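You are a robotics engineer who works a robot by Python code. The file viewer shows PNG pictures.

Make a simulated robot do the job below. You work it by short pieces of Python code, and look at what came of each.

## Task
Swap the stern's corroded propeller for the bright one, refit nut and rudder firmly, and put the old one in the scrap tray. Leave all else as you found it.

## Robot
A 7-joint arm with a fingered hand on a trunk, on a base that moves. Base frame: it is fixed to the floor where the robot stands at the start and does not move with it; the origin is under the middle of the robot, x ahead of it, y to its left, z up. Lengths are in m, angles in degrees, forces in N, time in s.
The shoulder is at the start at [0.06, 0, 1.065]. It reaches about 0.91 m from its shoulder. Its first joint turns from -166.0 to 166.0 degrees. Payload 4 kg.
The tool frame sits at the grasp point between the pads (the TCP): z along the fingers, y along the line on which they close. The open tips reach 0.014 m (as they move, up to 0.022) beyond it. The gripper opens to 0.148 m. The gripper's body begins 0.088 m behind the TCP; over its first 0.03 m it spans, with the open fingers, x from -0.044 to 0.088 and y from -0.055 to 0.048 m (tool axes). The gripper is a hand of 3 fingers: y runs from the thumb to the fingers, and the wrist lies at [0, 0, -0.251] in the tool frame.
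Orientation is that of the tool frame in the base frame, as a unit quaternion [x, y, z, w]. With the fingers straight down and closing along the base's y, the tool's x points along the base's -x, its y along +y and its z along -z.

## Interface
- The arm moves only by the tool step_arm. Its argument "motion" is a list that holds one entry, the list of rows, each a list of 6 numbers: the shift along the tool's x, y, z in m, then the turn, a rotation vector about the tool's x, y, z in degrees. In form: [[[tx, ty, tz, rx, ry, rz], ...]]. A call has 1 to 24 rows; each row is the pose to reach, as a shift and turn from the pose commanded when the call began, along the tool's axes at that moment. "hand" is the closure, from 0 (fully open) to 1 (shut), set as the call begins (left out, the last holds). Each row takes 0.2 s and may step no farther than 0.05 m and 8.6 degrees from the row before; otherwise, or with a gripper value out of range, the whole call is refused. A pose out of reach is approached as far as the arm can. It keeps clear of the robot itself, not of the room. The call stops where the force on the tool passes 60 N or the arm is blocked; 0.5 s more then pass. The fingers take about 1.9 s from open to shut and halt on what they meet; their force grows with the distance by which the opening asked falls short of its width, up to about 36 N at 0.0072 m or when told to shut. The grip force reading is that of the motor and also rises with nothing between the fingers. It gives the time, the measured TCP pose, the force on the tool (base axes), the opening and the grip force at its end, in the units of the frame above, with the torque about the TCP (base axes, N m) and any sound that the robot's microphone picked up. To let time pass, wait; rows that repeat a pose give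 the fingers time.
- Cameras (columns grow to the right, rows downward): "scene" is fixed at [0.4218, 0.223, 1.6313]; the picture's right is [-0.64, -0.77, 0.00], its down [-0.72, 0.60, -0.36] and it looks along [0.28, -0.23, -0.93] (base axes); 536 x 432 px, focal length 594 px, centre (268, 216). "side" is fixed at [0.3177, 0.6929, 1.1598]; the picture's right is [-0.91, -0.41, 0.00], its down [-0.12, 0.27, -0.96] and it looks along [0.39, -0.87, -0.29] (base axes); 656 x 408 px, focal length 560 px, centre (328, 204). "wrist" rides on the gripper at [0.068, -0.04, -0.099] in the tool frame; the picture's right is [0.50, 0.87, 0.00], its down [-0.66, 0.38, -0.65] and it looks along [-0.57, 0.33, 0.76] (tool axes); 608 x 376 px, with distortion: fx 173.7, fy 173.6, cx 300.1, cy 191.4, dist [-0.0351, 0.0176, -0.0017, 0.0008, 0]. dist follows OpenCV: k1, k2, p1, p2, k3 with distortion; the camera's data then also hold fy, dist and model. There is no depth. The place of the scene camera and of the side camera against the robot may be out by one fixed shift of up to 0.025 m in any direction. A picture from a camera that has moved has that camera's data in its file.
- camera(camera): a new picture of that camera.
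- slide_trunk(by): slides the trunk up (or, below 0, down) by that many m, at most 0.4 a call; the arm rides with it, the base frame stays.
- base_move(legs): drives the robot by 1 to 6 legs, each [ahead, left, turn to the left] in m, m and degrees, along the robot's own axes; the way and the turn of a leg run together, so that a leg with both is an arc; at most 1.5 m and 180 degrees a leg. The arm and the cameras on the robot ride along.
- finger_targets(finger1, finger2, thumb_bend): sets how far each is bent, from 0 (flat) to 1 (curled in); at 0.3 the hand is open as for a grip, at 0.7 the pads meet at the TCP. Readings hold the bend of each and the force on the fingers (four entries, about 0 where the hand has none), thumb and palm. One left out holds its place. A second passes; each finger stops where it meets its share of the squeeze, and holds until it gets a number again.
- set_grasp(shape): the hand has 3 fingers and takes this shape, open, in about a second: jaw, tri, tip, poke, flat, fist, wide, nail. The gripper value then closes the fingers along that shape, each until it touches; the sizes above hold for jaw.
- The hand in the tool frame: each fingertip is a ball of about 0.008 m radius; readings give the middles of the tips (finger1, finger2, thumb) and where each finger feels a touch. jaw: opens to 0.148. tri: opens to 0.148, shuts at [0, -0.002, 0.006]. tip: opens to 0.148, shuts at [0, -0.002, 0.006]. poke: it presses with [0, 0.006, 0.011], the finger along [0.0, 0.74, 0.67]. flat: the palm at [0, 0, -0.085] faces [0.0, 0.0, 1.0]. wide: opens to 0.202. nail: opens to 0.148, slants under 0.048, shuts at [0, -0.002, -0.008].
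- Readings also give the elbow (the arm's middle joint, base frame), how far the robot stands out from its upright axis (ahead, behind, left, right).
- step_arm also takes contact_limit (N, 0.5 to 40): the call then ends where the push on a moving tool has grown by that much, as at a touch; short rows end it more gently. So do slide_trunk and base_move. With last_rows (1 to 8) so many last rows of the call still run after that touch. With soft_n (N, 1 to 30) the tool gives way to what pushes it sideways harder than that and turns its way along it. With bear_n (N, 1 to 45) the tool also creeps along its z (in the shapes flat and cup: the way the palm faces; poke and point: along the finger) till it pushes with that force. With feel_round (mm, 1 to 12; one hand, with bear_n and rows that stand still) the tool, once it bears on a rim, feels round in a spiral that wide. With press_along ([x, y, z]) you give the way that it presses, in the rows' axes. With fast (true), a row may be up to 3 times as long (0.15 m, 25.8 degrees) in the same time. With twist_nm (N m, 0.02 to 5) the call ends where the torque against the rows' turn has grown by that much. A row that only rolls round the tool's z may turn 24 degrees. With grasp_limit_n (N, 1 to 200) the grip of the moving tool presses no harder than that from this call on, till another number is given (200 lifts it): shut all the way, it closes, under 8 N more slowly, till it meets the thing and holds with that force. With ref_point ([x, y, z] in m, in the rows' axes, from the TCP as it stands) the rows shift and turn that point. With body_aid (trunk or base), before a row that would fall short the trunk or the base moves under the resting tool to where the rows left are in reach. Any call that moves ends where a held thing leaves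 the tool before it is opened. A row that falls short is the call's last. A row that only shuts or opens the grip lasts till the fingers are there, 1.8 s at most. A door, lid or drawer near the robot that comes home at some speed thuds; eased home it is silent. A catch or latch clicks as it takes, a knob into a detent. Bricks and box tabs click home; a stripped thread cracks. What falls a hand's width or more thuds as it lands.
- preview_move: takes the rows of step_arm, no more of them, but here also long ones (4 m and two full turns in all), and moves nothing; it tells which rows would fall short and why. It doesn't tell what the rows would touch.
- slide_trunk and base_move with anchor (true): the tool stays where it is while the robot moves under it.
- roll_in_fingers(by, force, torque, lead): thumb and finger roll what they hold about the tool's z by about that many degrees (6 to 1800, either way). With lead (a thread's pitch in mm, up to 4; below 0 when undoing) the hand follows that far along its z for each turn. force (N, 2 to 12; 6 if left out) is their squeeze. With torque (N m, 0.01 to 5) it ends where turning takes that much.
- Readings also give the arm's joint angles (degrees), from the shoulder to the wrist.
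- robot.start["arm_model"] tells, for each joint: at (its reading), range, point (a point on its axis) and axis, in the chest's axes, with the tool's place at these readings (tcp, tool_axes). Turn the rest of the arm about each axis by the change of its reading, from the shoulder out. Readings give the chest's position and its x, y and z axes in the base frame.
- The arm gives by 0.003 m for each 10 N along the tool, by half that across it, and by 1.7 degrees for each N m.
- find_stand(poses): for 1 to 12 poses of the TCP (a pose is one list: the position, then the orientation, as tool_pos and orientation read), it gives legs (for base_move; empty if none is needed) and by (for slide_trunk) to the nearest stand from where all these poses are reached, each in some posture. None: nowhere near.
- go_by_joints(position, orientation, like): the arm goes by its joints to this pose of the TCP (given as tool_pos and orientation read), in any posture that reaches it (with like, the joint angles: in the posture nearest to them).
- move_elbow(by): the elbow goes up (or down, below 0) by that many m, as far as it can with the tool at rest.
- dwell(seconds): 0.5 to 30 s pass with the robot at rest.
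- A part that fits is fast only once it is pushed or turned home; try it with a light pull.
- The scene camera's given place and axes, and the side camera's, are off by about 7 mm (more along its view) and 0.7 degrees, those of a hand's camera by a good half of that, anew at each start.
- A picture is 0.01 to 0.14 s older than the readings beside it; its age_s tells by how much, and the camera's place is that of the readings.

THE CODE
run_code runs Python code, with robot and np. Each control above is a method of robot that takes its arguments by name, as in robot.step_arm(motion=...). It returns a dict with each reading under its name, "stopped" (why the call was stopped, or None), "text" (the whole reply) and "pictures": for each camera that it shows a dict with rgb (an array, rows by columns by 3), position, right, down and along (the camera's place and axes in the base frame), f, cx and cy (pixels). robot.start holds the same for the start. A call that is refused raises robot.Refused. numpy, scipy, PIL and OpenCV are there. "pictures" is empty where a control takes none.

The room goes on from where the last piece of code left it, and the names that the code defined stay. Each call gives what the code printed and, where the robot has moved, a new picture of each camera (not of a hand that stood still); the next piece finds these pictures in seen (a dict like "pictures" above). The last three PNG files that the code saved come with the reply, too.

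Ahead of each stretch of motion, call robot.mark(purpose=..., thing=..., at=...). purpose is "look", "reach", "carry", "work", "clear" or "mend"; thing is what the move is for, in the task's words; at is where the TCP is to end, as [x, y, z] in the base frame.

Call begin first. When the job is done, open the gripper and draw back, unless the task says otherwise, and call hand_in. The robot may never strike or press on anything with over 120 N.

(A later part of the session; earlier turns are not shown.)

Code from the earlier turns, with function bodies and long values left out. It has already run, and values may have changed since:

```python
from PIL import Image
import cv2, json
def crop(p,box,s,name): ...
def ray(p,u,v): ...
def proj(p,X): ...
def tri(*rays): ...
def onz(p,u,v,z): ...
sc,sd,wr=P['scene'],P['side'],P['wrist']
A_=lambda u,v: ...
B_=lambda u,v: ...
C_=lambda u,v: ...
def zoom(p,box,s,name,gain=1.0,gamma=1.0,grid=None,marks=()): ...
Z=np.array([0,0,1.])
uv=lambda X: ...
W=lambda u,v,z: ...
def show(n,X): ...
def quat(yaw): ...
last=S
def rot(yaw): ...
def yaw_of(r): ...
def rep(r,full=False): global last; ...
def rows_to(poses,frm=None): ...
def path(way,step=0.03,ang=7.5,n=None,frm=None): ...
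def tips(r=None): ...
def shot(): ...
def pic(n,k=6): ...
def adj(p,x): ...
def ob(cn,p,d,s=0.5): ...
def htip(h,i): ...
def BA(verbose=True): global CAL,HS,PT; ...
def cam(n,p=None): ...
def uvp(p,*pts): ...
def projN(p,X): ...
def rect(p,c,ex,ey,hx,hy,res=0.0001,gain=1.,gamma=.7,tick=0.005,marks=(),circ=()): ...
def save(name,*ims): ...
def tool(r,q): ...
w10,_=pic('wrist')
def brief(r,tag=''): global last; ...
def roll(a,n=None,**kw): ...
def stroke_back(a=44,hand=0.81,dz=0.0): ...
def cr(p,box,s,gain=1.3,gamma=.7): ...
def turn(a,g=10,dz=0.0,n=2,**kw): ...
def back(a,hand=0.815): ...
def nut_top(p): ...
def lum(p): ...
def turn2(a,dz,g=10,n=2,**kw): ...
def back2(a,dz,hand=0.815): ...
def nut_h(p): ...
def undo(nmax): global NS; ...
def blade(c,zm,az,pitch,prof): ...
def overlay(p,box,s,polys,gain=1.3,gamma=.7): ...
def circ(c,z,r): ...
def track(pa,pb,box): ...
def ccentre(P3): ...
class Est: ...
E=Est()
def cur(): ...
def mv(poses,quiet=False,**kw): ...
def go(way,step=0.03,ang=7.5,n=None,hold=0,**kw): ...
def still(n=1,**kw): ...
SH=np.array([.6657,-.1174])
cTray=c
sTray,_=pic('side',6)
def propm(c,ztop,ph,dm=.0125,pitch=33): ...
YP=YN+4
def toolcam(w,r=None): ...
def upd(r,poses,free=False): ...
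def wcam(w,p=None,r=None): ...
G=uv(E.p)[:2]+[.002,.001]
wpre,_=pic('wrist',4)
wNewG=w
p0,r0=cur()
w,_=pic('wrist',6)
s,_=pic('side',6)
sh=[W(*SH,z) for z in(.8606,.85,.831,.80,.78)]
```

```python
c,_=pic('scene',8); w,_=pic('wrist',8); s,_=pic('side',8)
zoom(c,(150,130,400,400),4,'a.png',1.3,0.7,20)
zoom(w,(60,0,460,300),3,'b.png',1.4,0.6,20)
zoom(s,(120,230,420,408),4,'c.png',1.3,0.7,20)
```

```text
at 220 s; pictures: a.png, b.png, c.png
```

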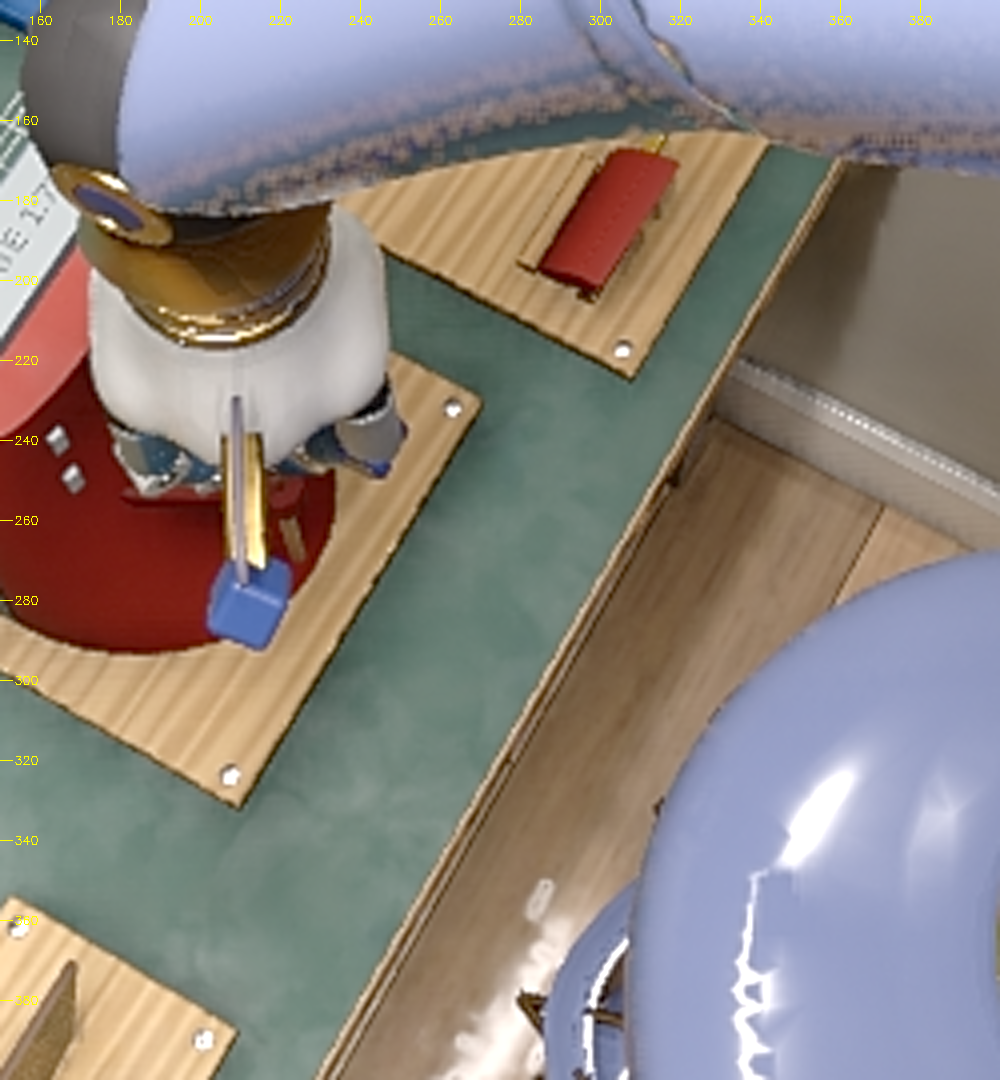

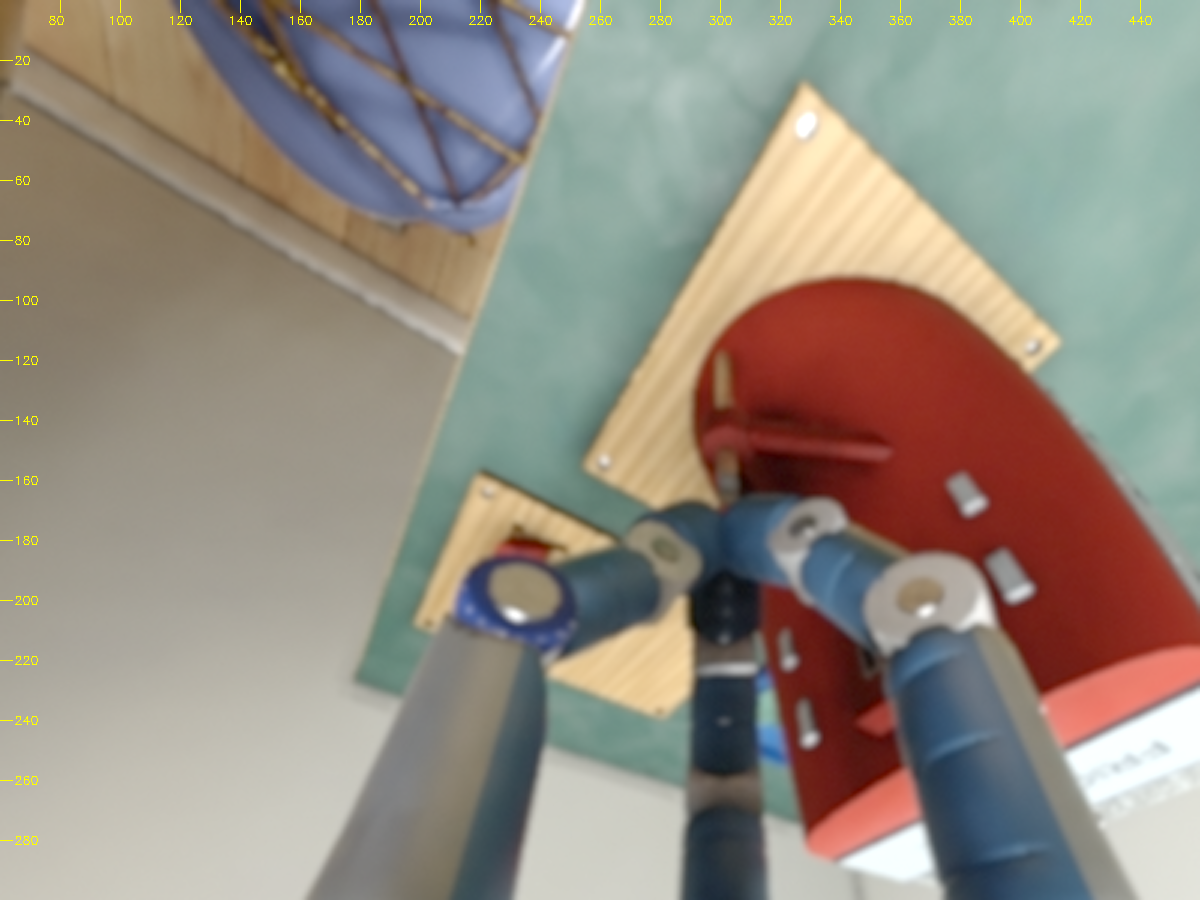

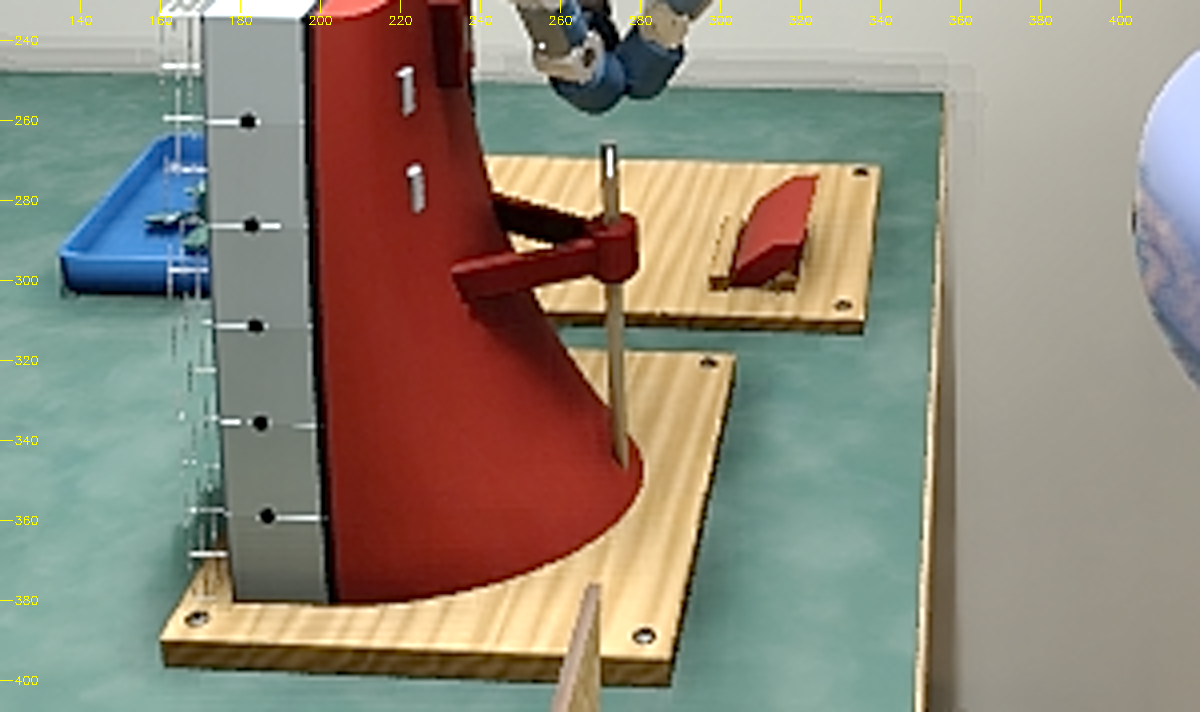

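```python
def diffimg(a,b):
    A=np.asarray(a['rgb'],float);B=np.asarray(b['rgb'],float);B=B*A.mean()/B.mean()
    return np.clip(np.abs(A-B)*4,0,255).astype(np.uint8)
Image.fromarray(cv2.resize(diffimg(c,cTray),None,fx=2,fy=2)).save('a.png')
zoom(w,(0,0,608,376),2,'b.png',1.3,0.7,40)
Image.fromarray(cv2.resize(diffimg(s,sTray),None,fx=2,fy=2)).save('c.png')
print(last['text'])
```

```text
time_s: 219.0
tool_pos: [0.6641, 0.123, 0.8924]
orientation: [0.54, 0.841, 0.0, 0.0]
ft_force: [-0.1, 0.3, -0.5]
moment: [0.01, -0.01, 0.0]
gripper_width: 0.0026
grip_force: 0.1
shape: tip
bend: [0.69, 0.7, 0.69]
finger forces: [0.1, 0.1, 0.0, 0.1, 0.0, 0.1]
fingertips: [[0.0079, 0.0034, 0.006], [-0.0068, 0.004, 0.0057], [0.0, -0.0093, 0.0061]]
joint angles: [-12.0, 16.5, 9.9, 126.7, -4.7, 37.0, 0.3]
elbow: [0.458, 0.0309, 1.3782]
joints allow a turn about the tool's z of: [230.0, -230.0]
trunk travel left (down, up): [-0.501, 0.089]
robot x, y, heading: [0.2724, -0.0008, -0.3]
stands out: [0.447, 0.306, 0.331, 0.261]
chest position: [0.2711, -0.0005, 1.0665]
chest axes: [[1.0, -0.0056, 0.0], [0.0056, 1.0, -0.0001], [0.0, 0.0001, 1.0]]
heard: thud, thud
stopped in row 17: the held thing left the tool; the commanded pose is now the measured one
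at 220 s; pictures: a.png, b.png, c.png
```

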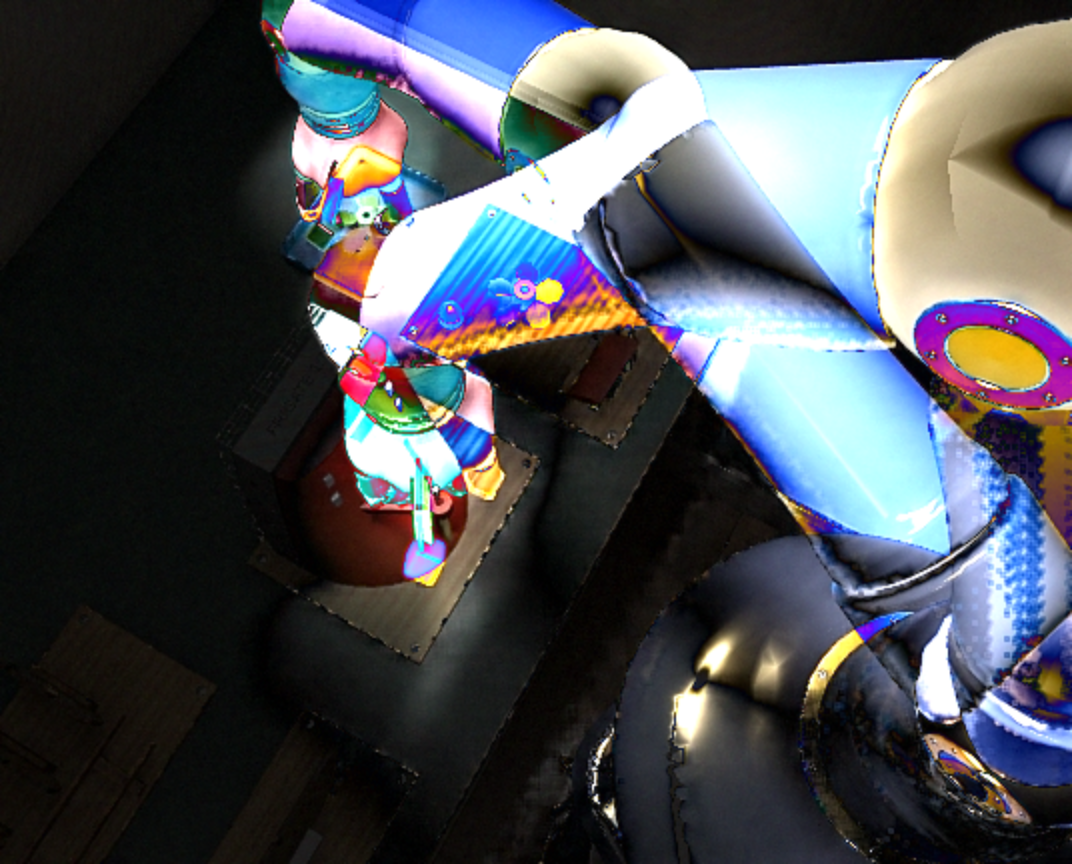

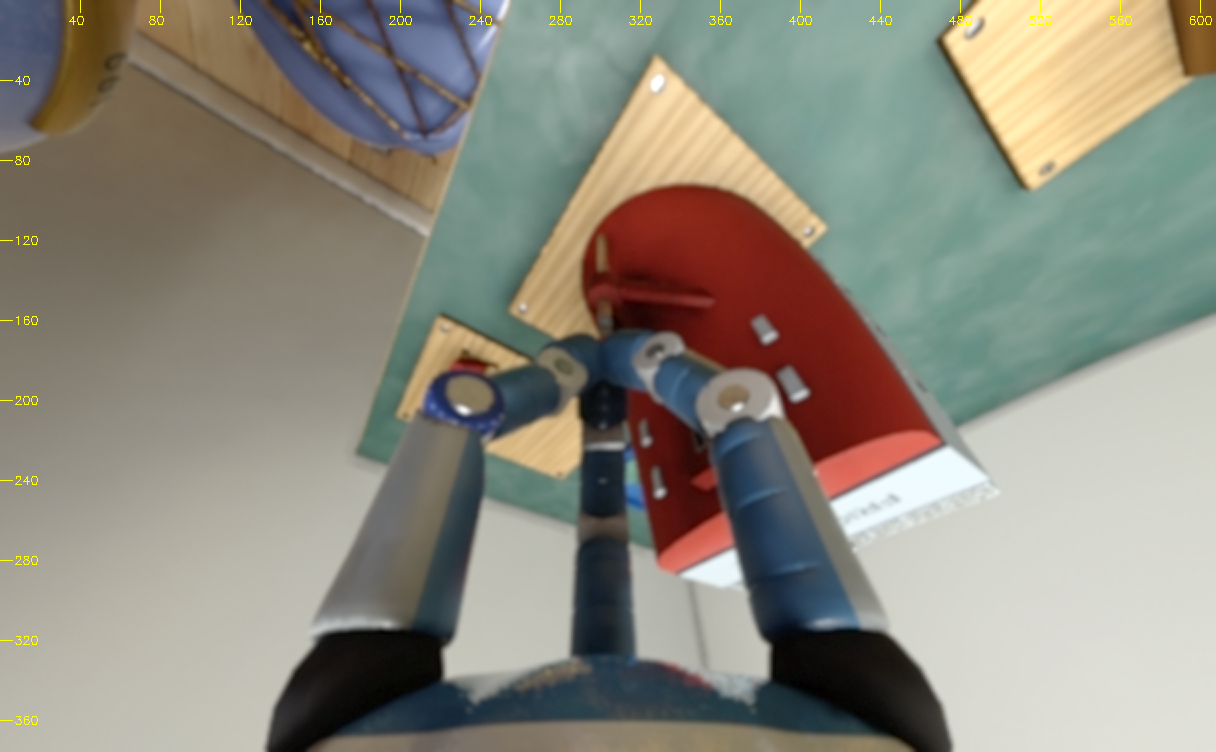

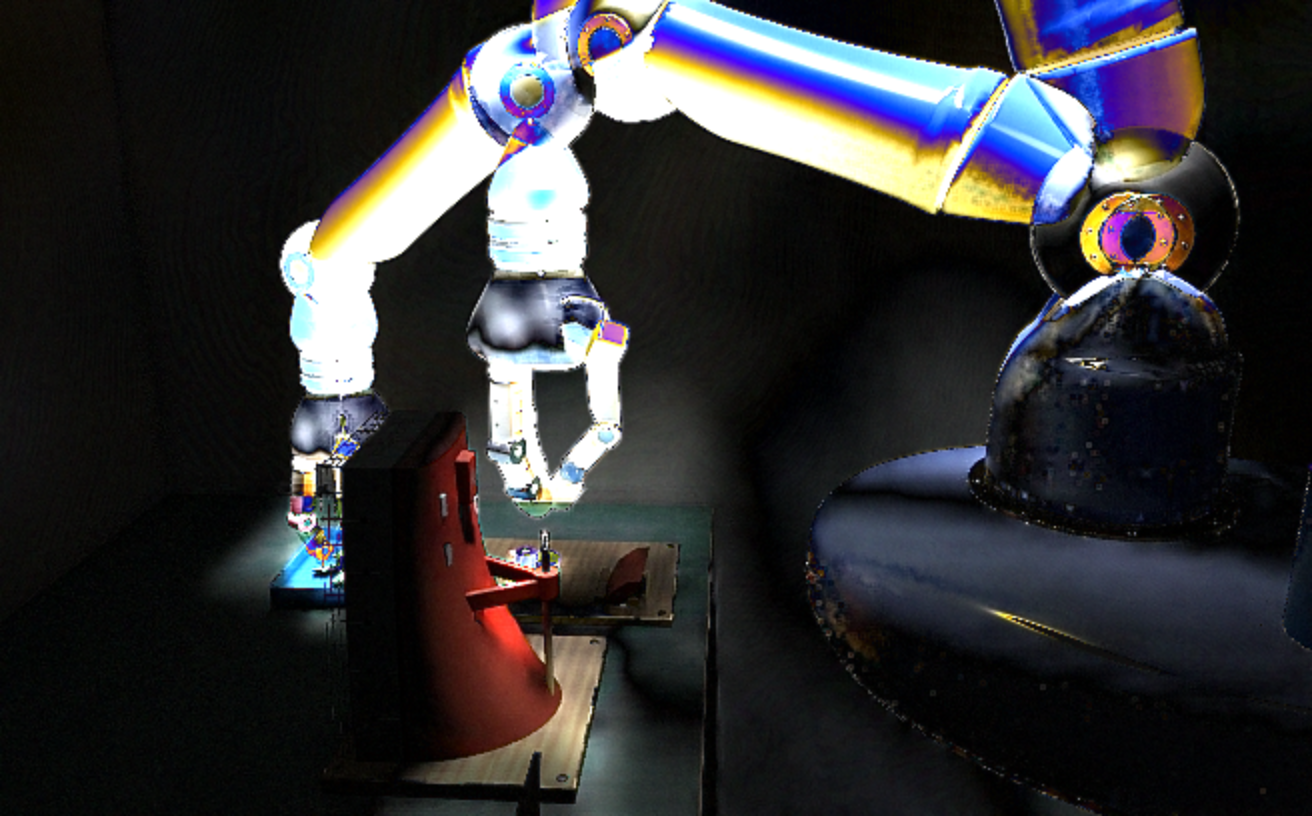

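```python
robot.mark(purpose='look',thing='bright propeller',at=list(map(float,W(.66,-.235,.92))))
r=go([(W(.657,-.16,.915),rot(YP)),(W(.66,-.235,.92),rot(YP))],step=0.022,hand=0.62)
c,_=pic('scene',6); w,_=pic('wrist',6); s,_=pic('side',6)
zoom(w,(0,0,608,376),2,'b.png',1.3,0.7,40)
zoom(c,(130,100,400,400),3,'a.png',1.3,0.7,20)
```

```text
t 221.6 uvz [ 0.6578 -0.2344  0.919 ] yaw -65.4 tilt [0.02 0.16] F [ 2.  -0.3 -0.2] M [-0.018  0.039 -0.01 ] w 0.0551 g 0.1 stop None
    finger forces: [0.0, 0.0, 0.0, 0.0, 0.0, 0.0]
    fingertips: [[0.031, 0.0179, 0.0064], [-0.0316, 0.0171, 0.0058], [-0.0003, -0.0359, 0.0062]]
    joint angles: [2.5, 14.7, 5.3, 122.6, -1.8, 42.7, -21.0]
    joints allow a turn about the tool's z of: [250.0, -210.0]
    est [ 0.6583 -0.2346  0.9192] +- [0.69 0.7  0.7 ]
at 222 s; pictures: scene, wrist, side, b.png, a.png
```

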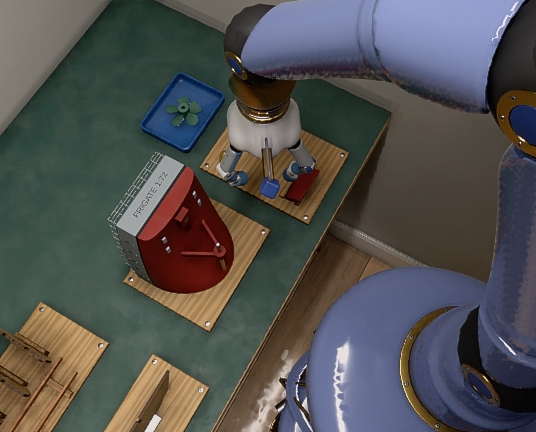

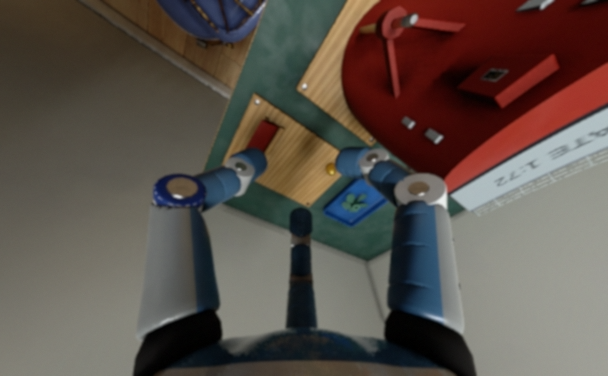

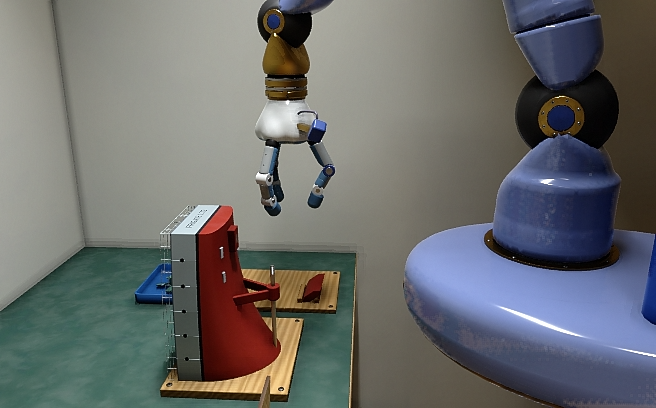

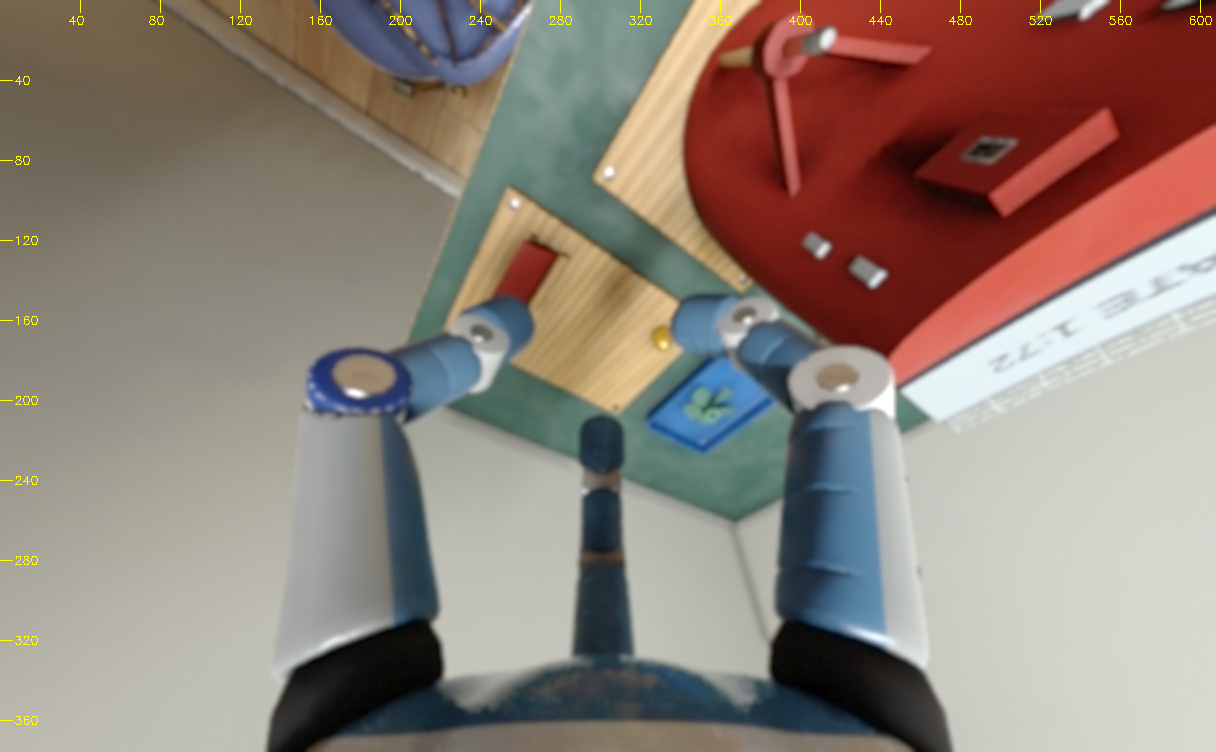

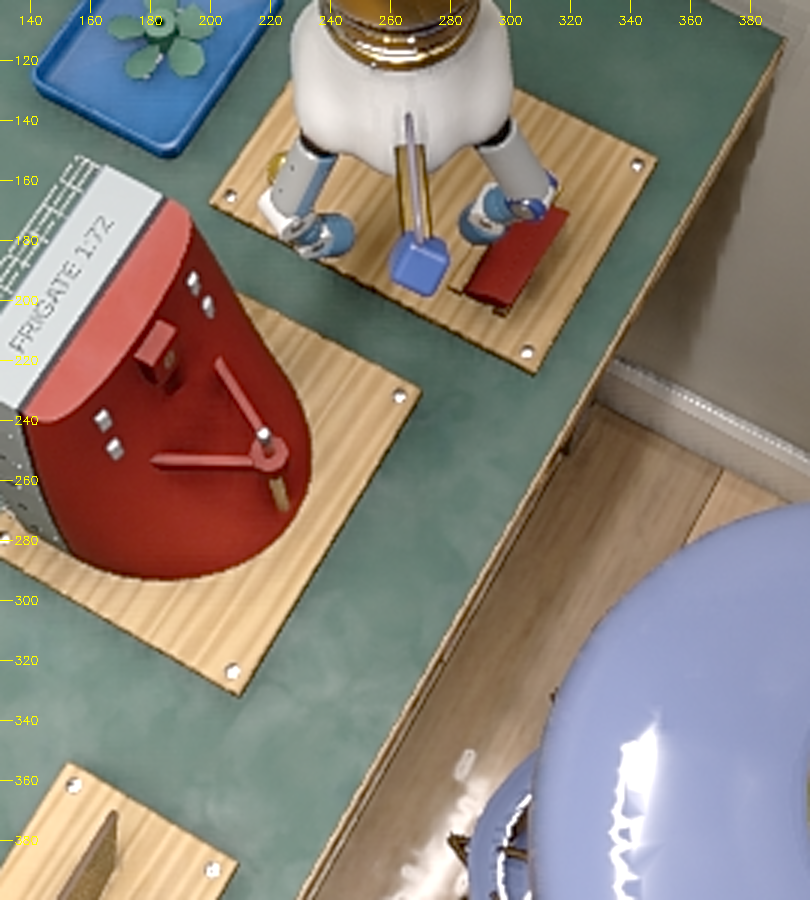

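```python
wL1=w;cL1=c
save('a.png',cr(w,(100,0,290,110),6,1.3))
save('b.png',cr(w10,(60,0,260,130),6,1.3))
save('c.png',cr(c,(220,300,400,432),4,1.3),cr(cTray,(220,300,400,432),4,1.3))
```

```text
at 222 s; pictures: a.png, b.png, c.png
```

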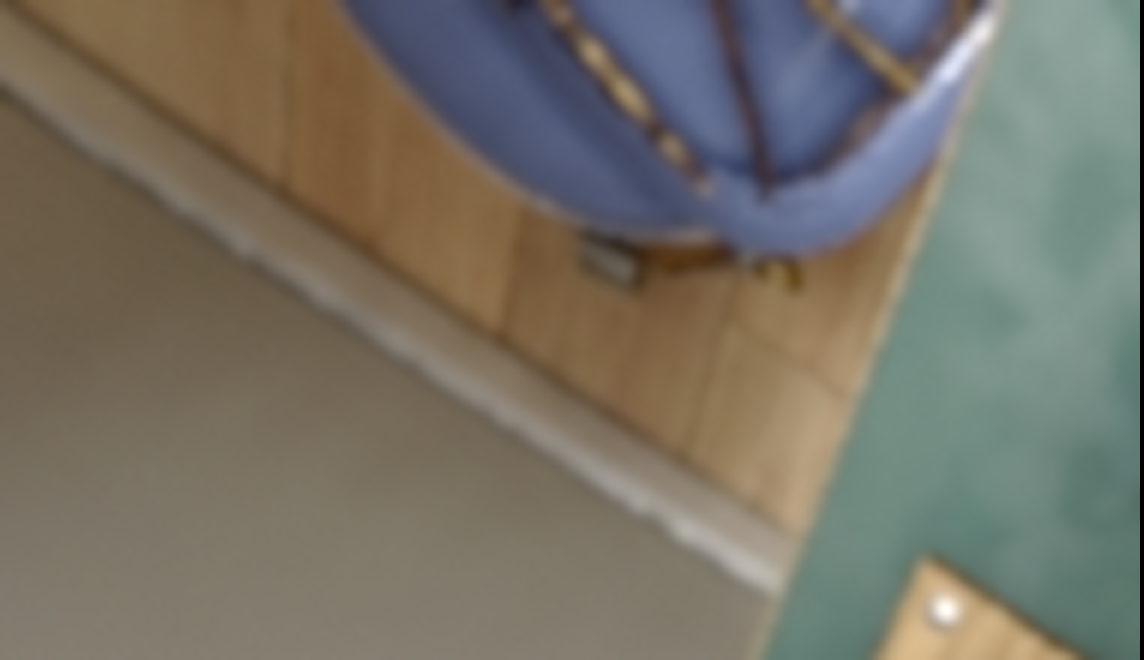

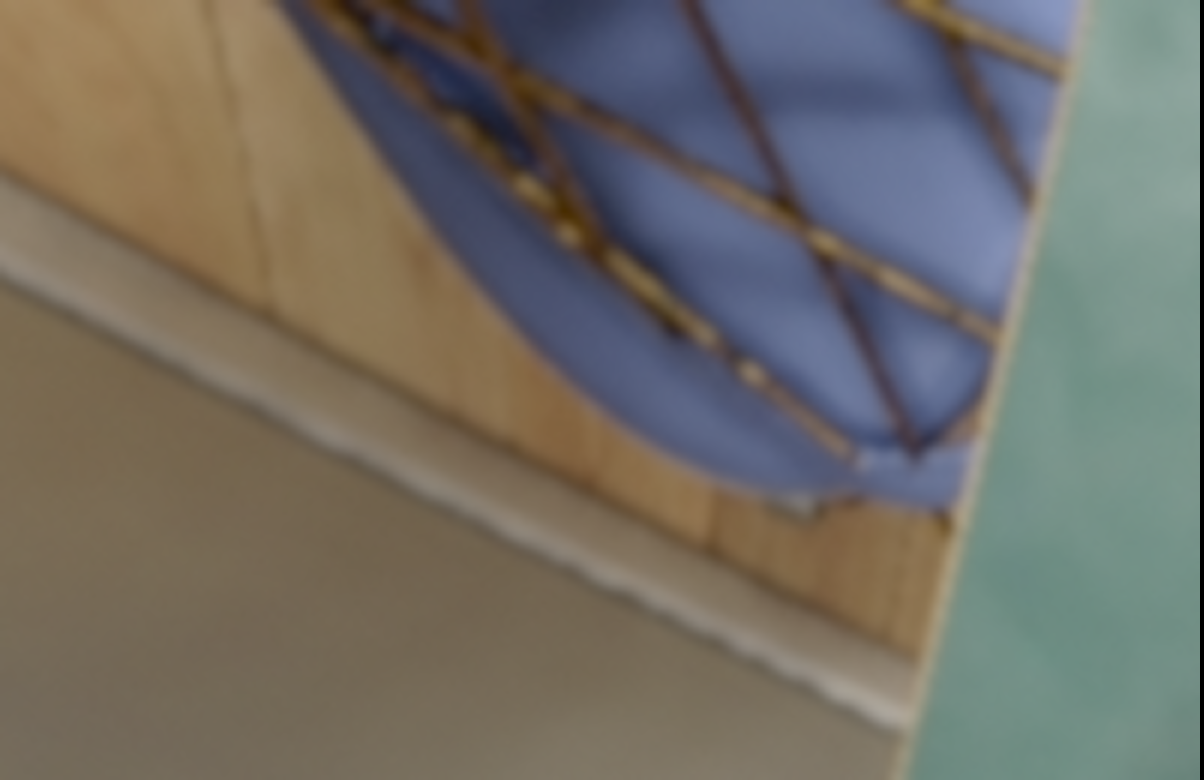

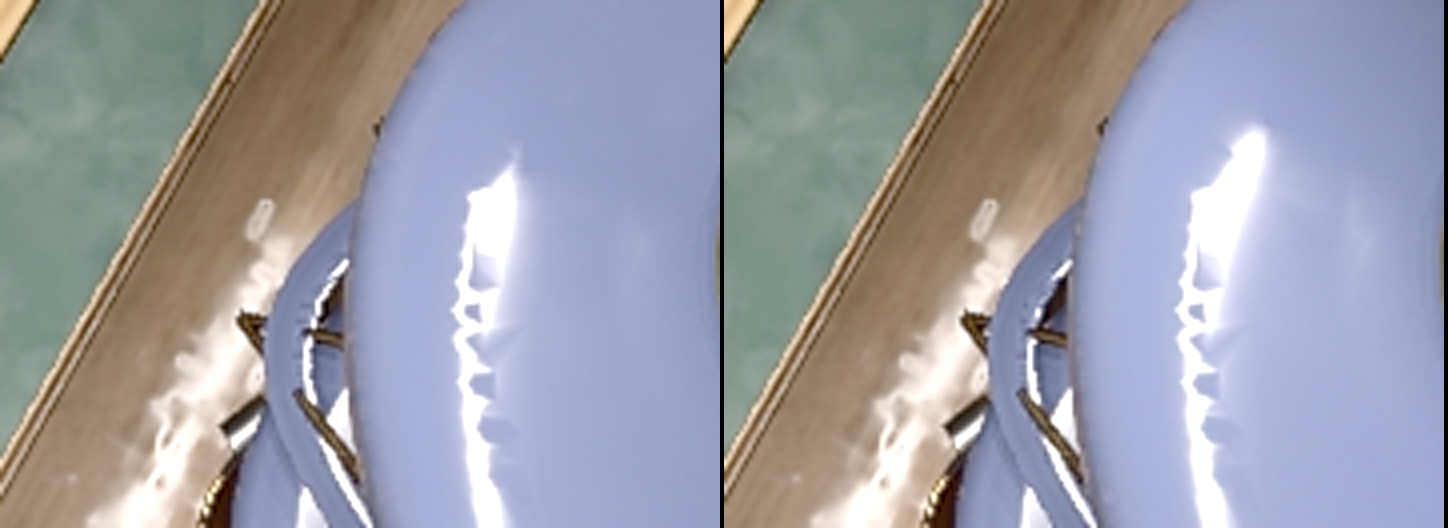

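```python
g=W(.585,0.03,1.02)
robot.mark(purpose='look',thing='bright propeller',at=list(map(float,g)))
ps=path([(W(.62,-.17,.99),rot(-20)),(g,rot(85))],step=0.03,ang=8.0)
print(len(ps),robot.preview_move(motion=[rows_to(ps)])['text'])
r=mv(ps,hand=0.2)
c,_=pic('scene',4); w,_=pic('wrist',8); s,_=pic('side',4)
zoom(w,(0,0,608,376),2,'b.png',1.2,0.7,40)
```

```text
20 every row is in reach
fingertips at the last pose, as now bent (base frame): [[0.517, 0.205, 1.014], [0.523, 0.267, 1.014], [0.574, 0.231, 1.014]]
t 225.9 uvz [0.5869 0.0306 1.0198] yaw 85.4 tilt [-0.21 -0.09] F [ 0.2 -0.1 -0.3] M [ 0.032 -0.001 -0.01 ] w 0.1184 g 0.0 stop None
    finger forces: [0.1, 0.0, 0.0, 0.0, 0.0, 0.0]
    fingertips: [[0.0583, 0.0333, 0.0059], [-0.0579, 0.0336, 0.0061], [-0.0001, -0.0661, 0.0057]]
    joint angles: [-22.0, -3.6, 26.2, 124.0, 1.8, 59.4, -128.3]
    joints allow a turn about the tool's z of: [300.0, -40.0]
    est [0.5864 0.0304 1.0198] +- [0.69 0.69 0.69]
at 226 s; pictures: scene, wrist, side, b.png
```

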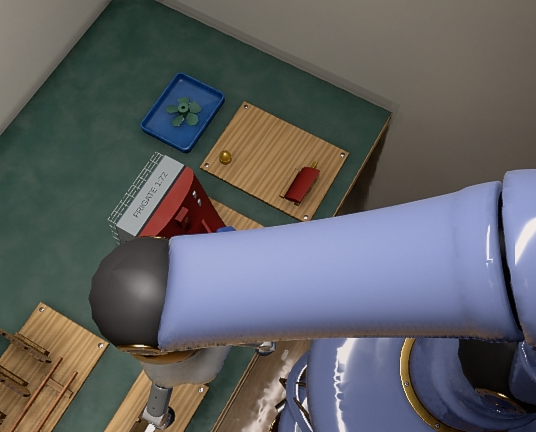

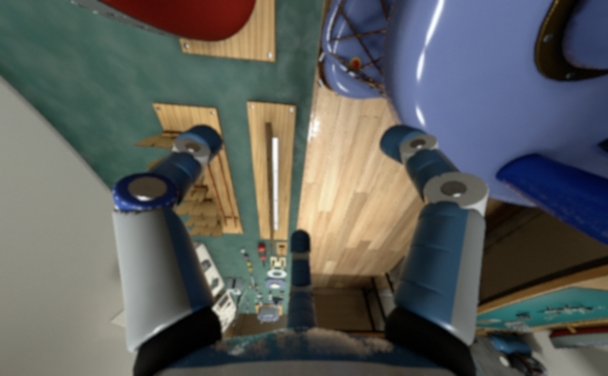

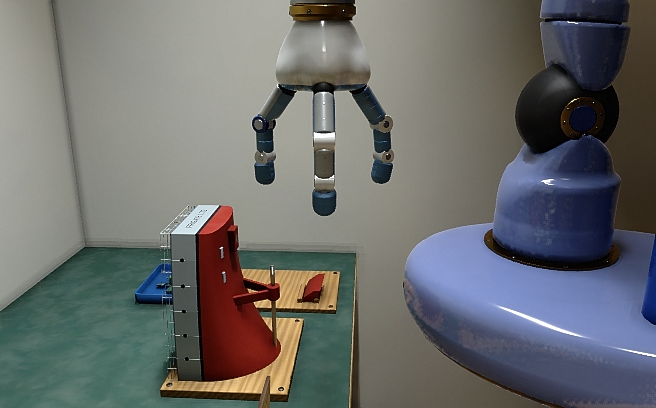

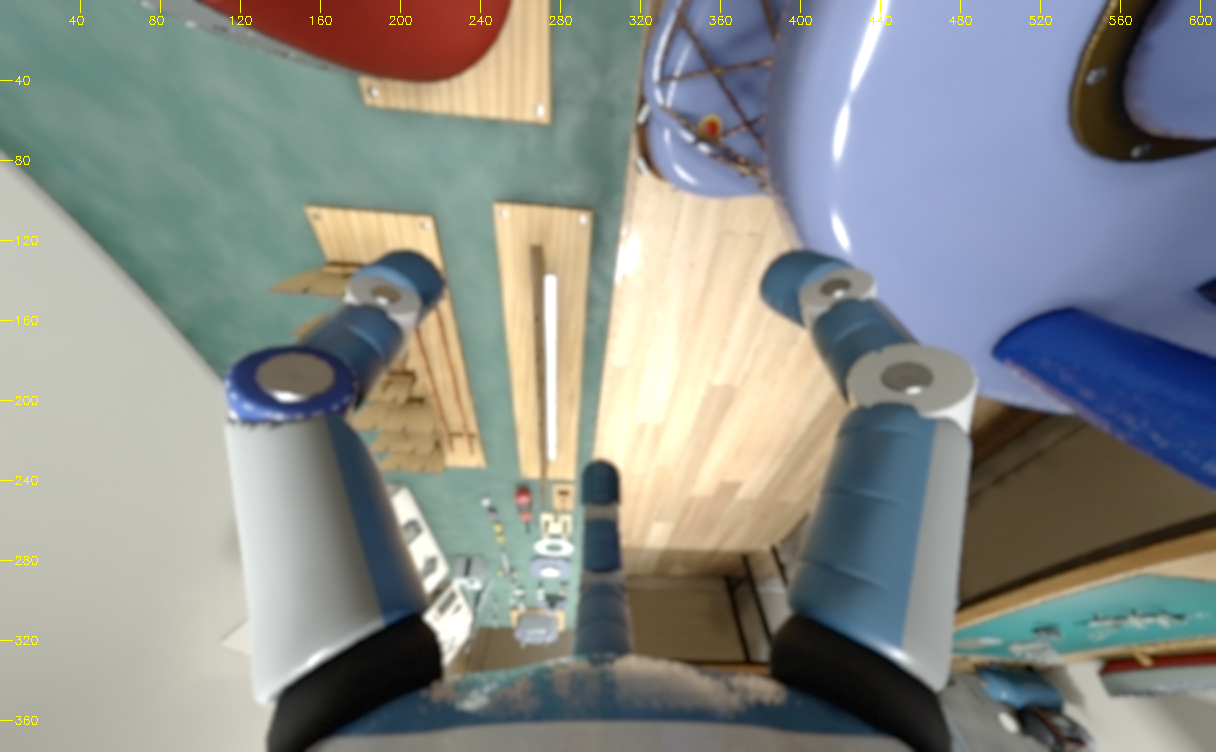

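```python
wL2=w
robot.mark(purpose='look',thing='bright propeller',at=list(map(float,W(.33,0.0,1.0))))
r=rep(robot.base_move(legs=[[-0.27,0,0]]));upd(r,None,free=True)
ps=path([(W(.36,0.02,1.0),rot(-9))],step=0.03,ang=8.0)
print(len(ps),robot.preview_move(motion=[rows_to(ps)])['text'])
r=mv(ps,hand=0.0)
c,_=pic('scene',6); w,_=pic('wrist',12)
zoom(w,(0,0,608,376),2,'b.png',1.4,0.55,40)
zoom(c,(200,180,536,432),3,'a.png',1.2,0.7,20)
```

```text
t 228.0 uvz [0.3312 0.1279 1.0195] yaw 84.8 tilt [-0.04  0.11] F [ 0.1  0.3 -0.6] M [-0.011 -0.028  0.01 ] w 0.1184 g 0.1 stop None
    finger forces: [0.0, 0.0, 0.0, 0.0, 0.0, 0.0]
    fingertips: [[0.0583, 0.0333, 0.0059], [-0.0579, 0.0336, 0.0061], [-0.0001, -0.0661, 0.0057]]
    joint angles: [-22.0, -3.7, 26.2, 124.1, 1.9, 59.3, -128.2]
13 every row is in reach
fingertips at the last pose, as now bent (base frame): [[0.278, 0.187, 0.994], [0.393, 0.169, 0.994], [0.32, 0.079, 0.994]]
t 231.1 uvz [0.3604 0.0218 1.0004] yaw -8.8 tilt [0. 0.] F [-0.3  0.4 -1.1] M [-0.032  0.001  0.01 ] w 0.148 g 0.0 stop None
    finger forces: [0.0, 0.1, 0.0, 0.1, 0.0, 0.0]
    fingertips: [[0.0714, 0.0412, 0.0055], [-0.0718, 0.0411, 0.0054], [0.0013, -0.0819, 0.0066]]
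    joint angles: [-9.2, -2.9, 18.8, 127.3, 1.3, 55.5, -54.3]
    joints allow a turn about the tool's z of: [220.0, -120.0]
    est [0.3603 0.0214 1.0003] +- [0.7 0.7 0.7]
at 231 s; pictures: scene, wrist, side, b.png, a.png
```

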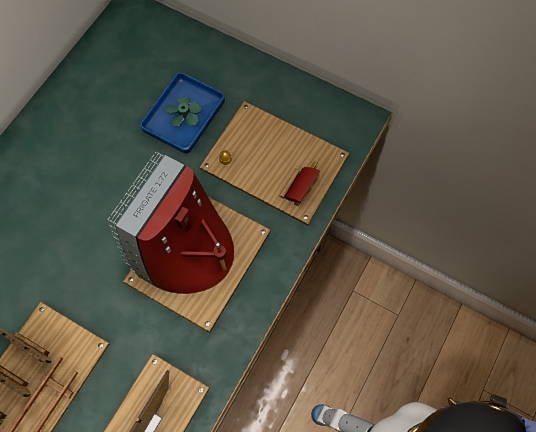

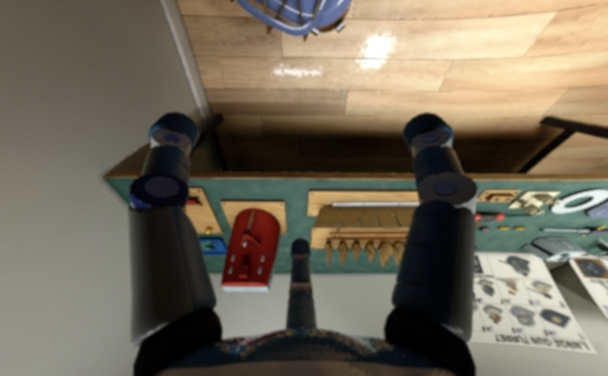

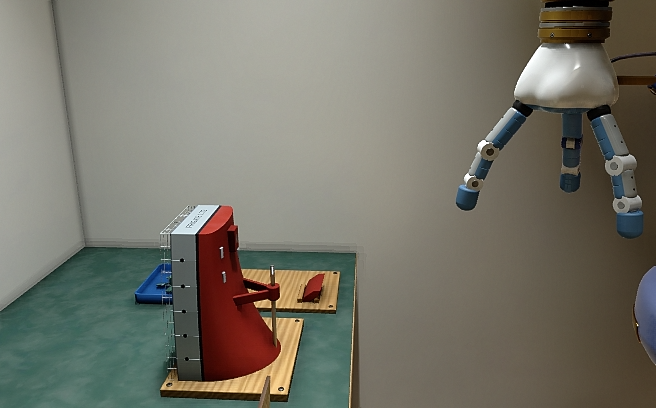

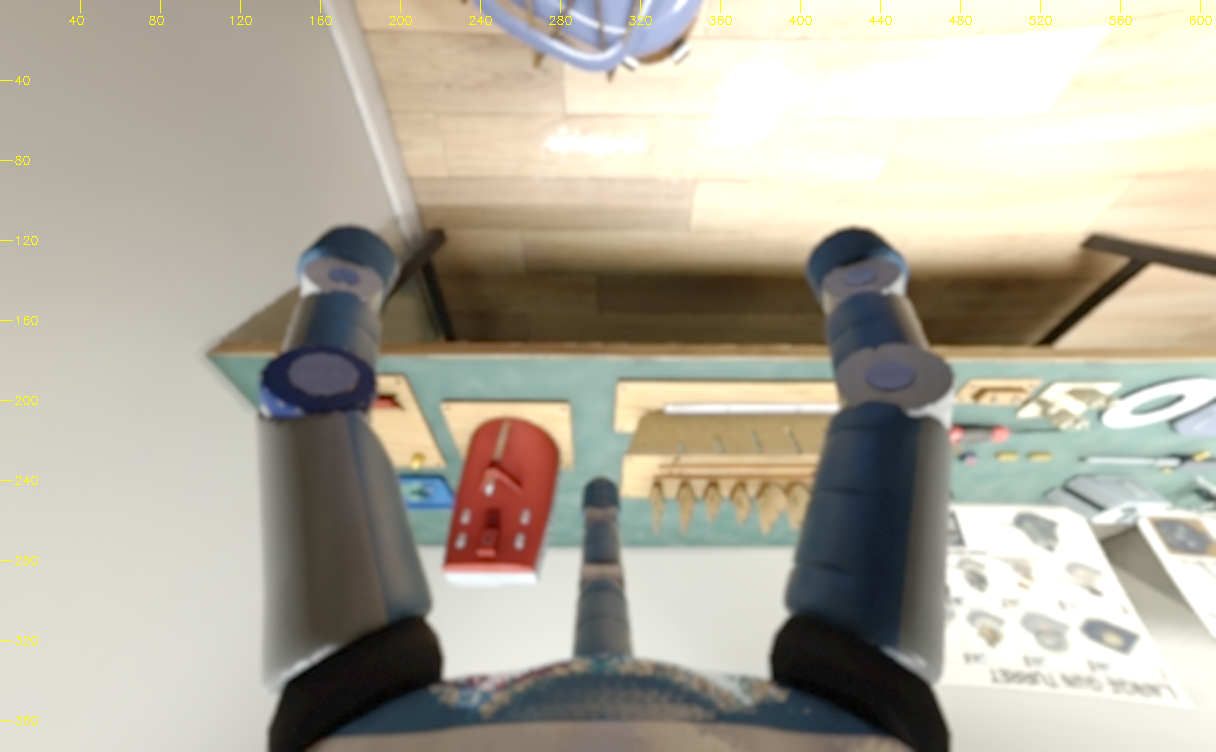

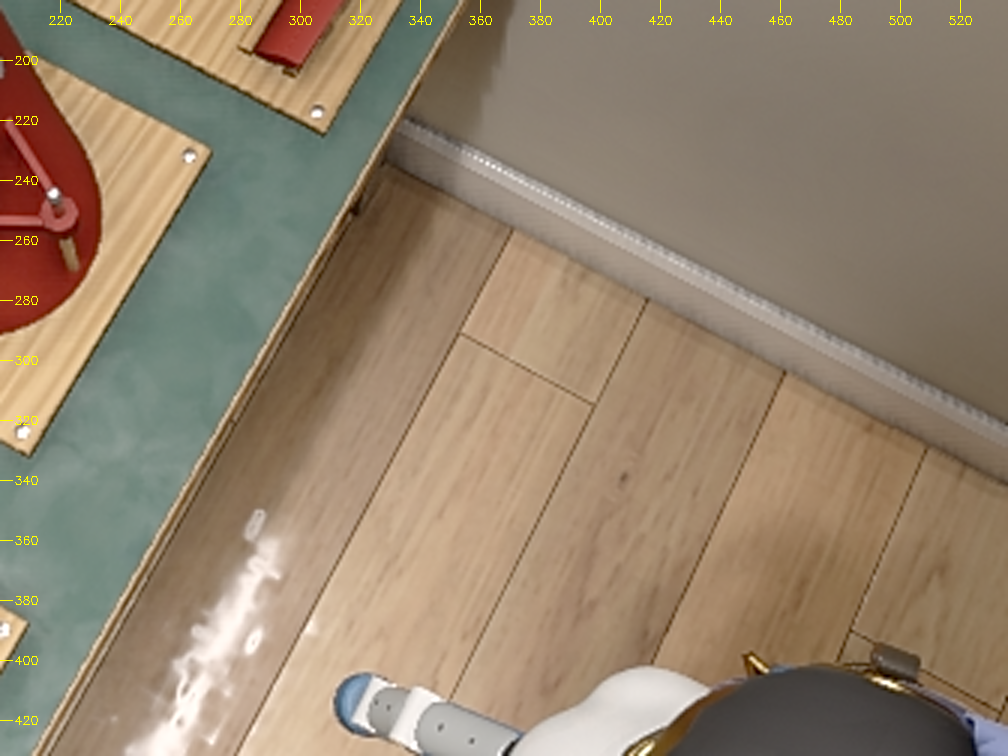

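```python
wL3=w;cL3=c
save('a.png',cr(wL2,(310,0,400,110),9,1.2,.8))
save('b.png',cr(w,(170,90,570,190),3,4,.7))
save('c.png',cr(w,(220,0,370,50),5,1.1,.8),cr(wr,(280,0,410,50),5,1.1,.8))
```

```text
at 231 s; pictures: a.png, b.png, c.png
```

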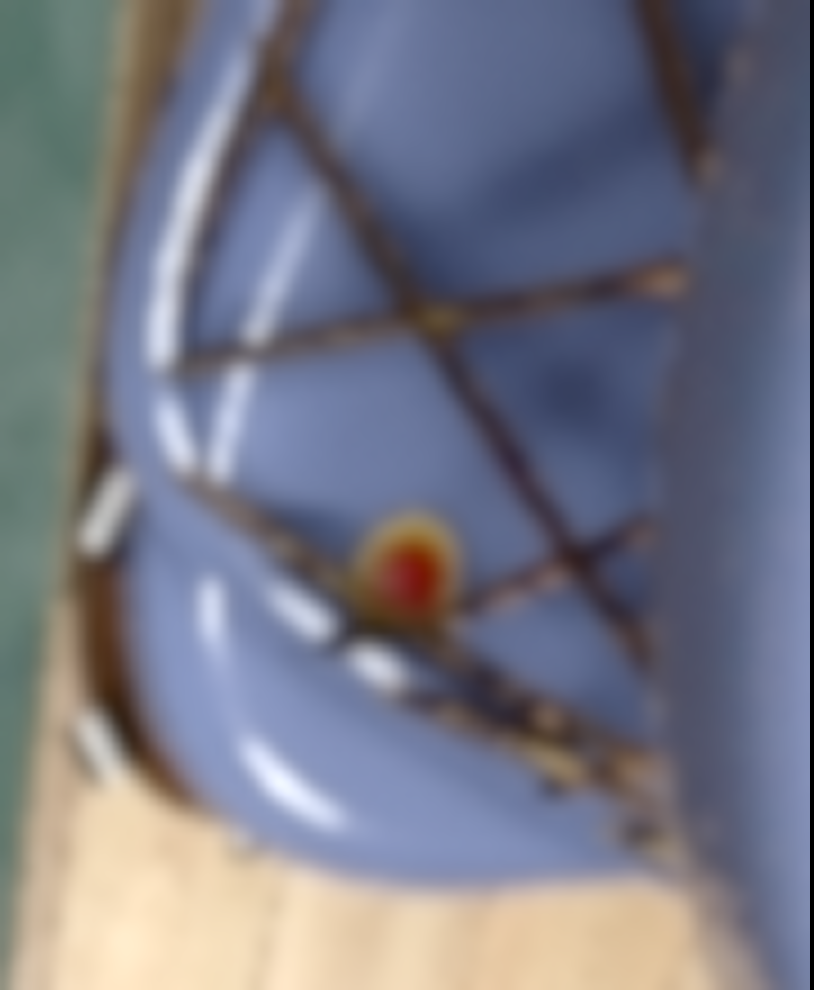

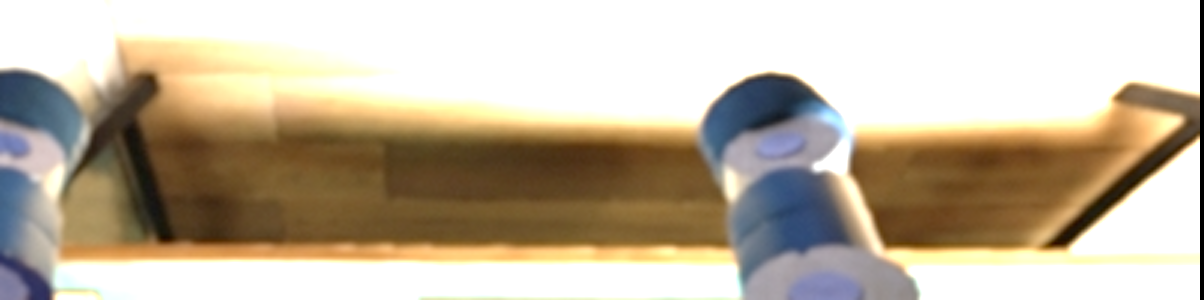

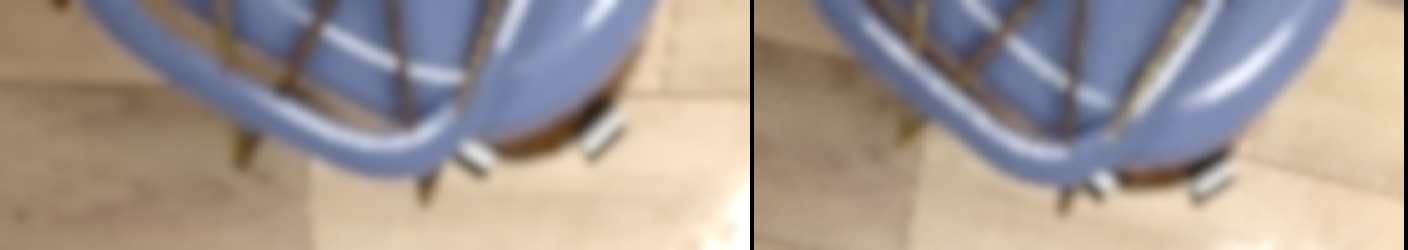

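```python
g=W(.46,0.0,.84)
robot.mark(purpose='look',thing='bright propeller',at=list(map(float,g)))
ps=path([(W(.42,0.01,.92),rot(-100)),(g,rot(-189))],step=0.03,ang=8.0)
print(len(ps),robot.preview_move(motion=[rows_to(ps)])['text'])
r=mv(ps)
c,_=pic('scene',6); w,_=pic('wrist',12)
zoom(w,(0,0,608,376),2,'b.png',1.2,0.7,40)
```

```text
24 would fall short: row 24 (row 24: joint 7 at its end (1 is at the shoulder); short by 0.0 m and 5.0 degrees; another posture of the arm reaches the last pose; with body_aid the robot looks for a place from which the rows are in reach)
fingertips at the last pose, as now bent (base frame): [[0.495, 0.108, 0.834], [0.355, 0.13, 0.834], [0.444, 0.241, 0.833]]
t 236.4 uvz [ 0.46   -0.0042  0.8399] yaw 171.1 tilt [-0.1   0.05] F [ 0.2 -0.2 -0.4] M [-0.013 -0.006 -0.01 ] w 0.148 g 0.1 stop None
    finger forces: [0.1, 0.0, 0.0, 0.1, 0.0, 0.0]
    fingertips: [[0.0714, 0.0412, 0.0055], [-0.0718, 0.0411, 0.0054], [0.0013, -0.0819, 0.0066]]
    joint angles: [-31.3, 29.9, -9.3, 117.2, 8.5, 33.7, 114.6]
    joints allow a turn about the tool's z of: [100.0, -350.0]
    est [ 0.46   -0.0032  0.8399] +- [0.69 0.69 0.69]
at 236 s; pictures: scene, wrist, side, b.png
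```

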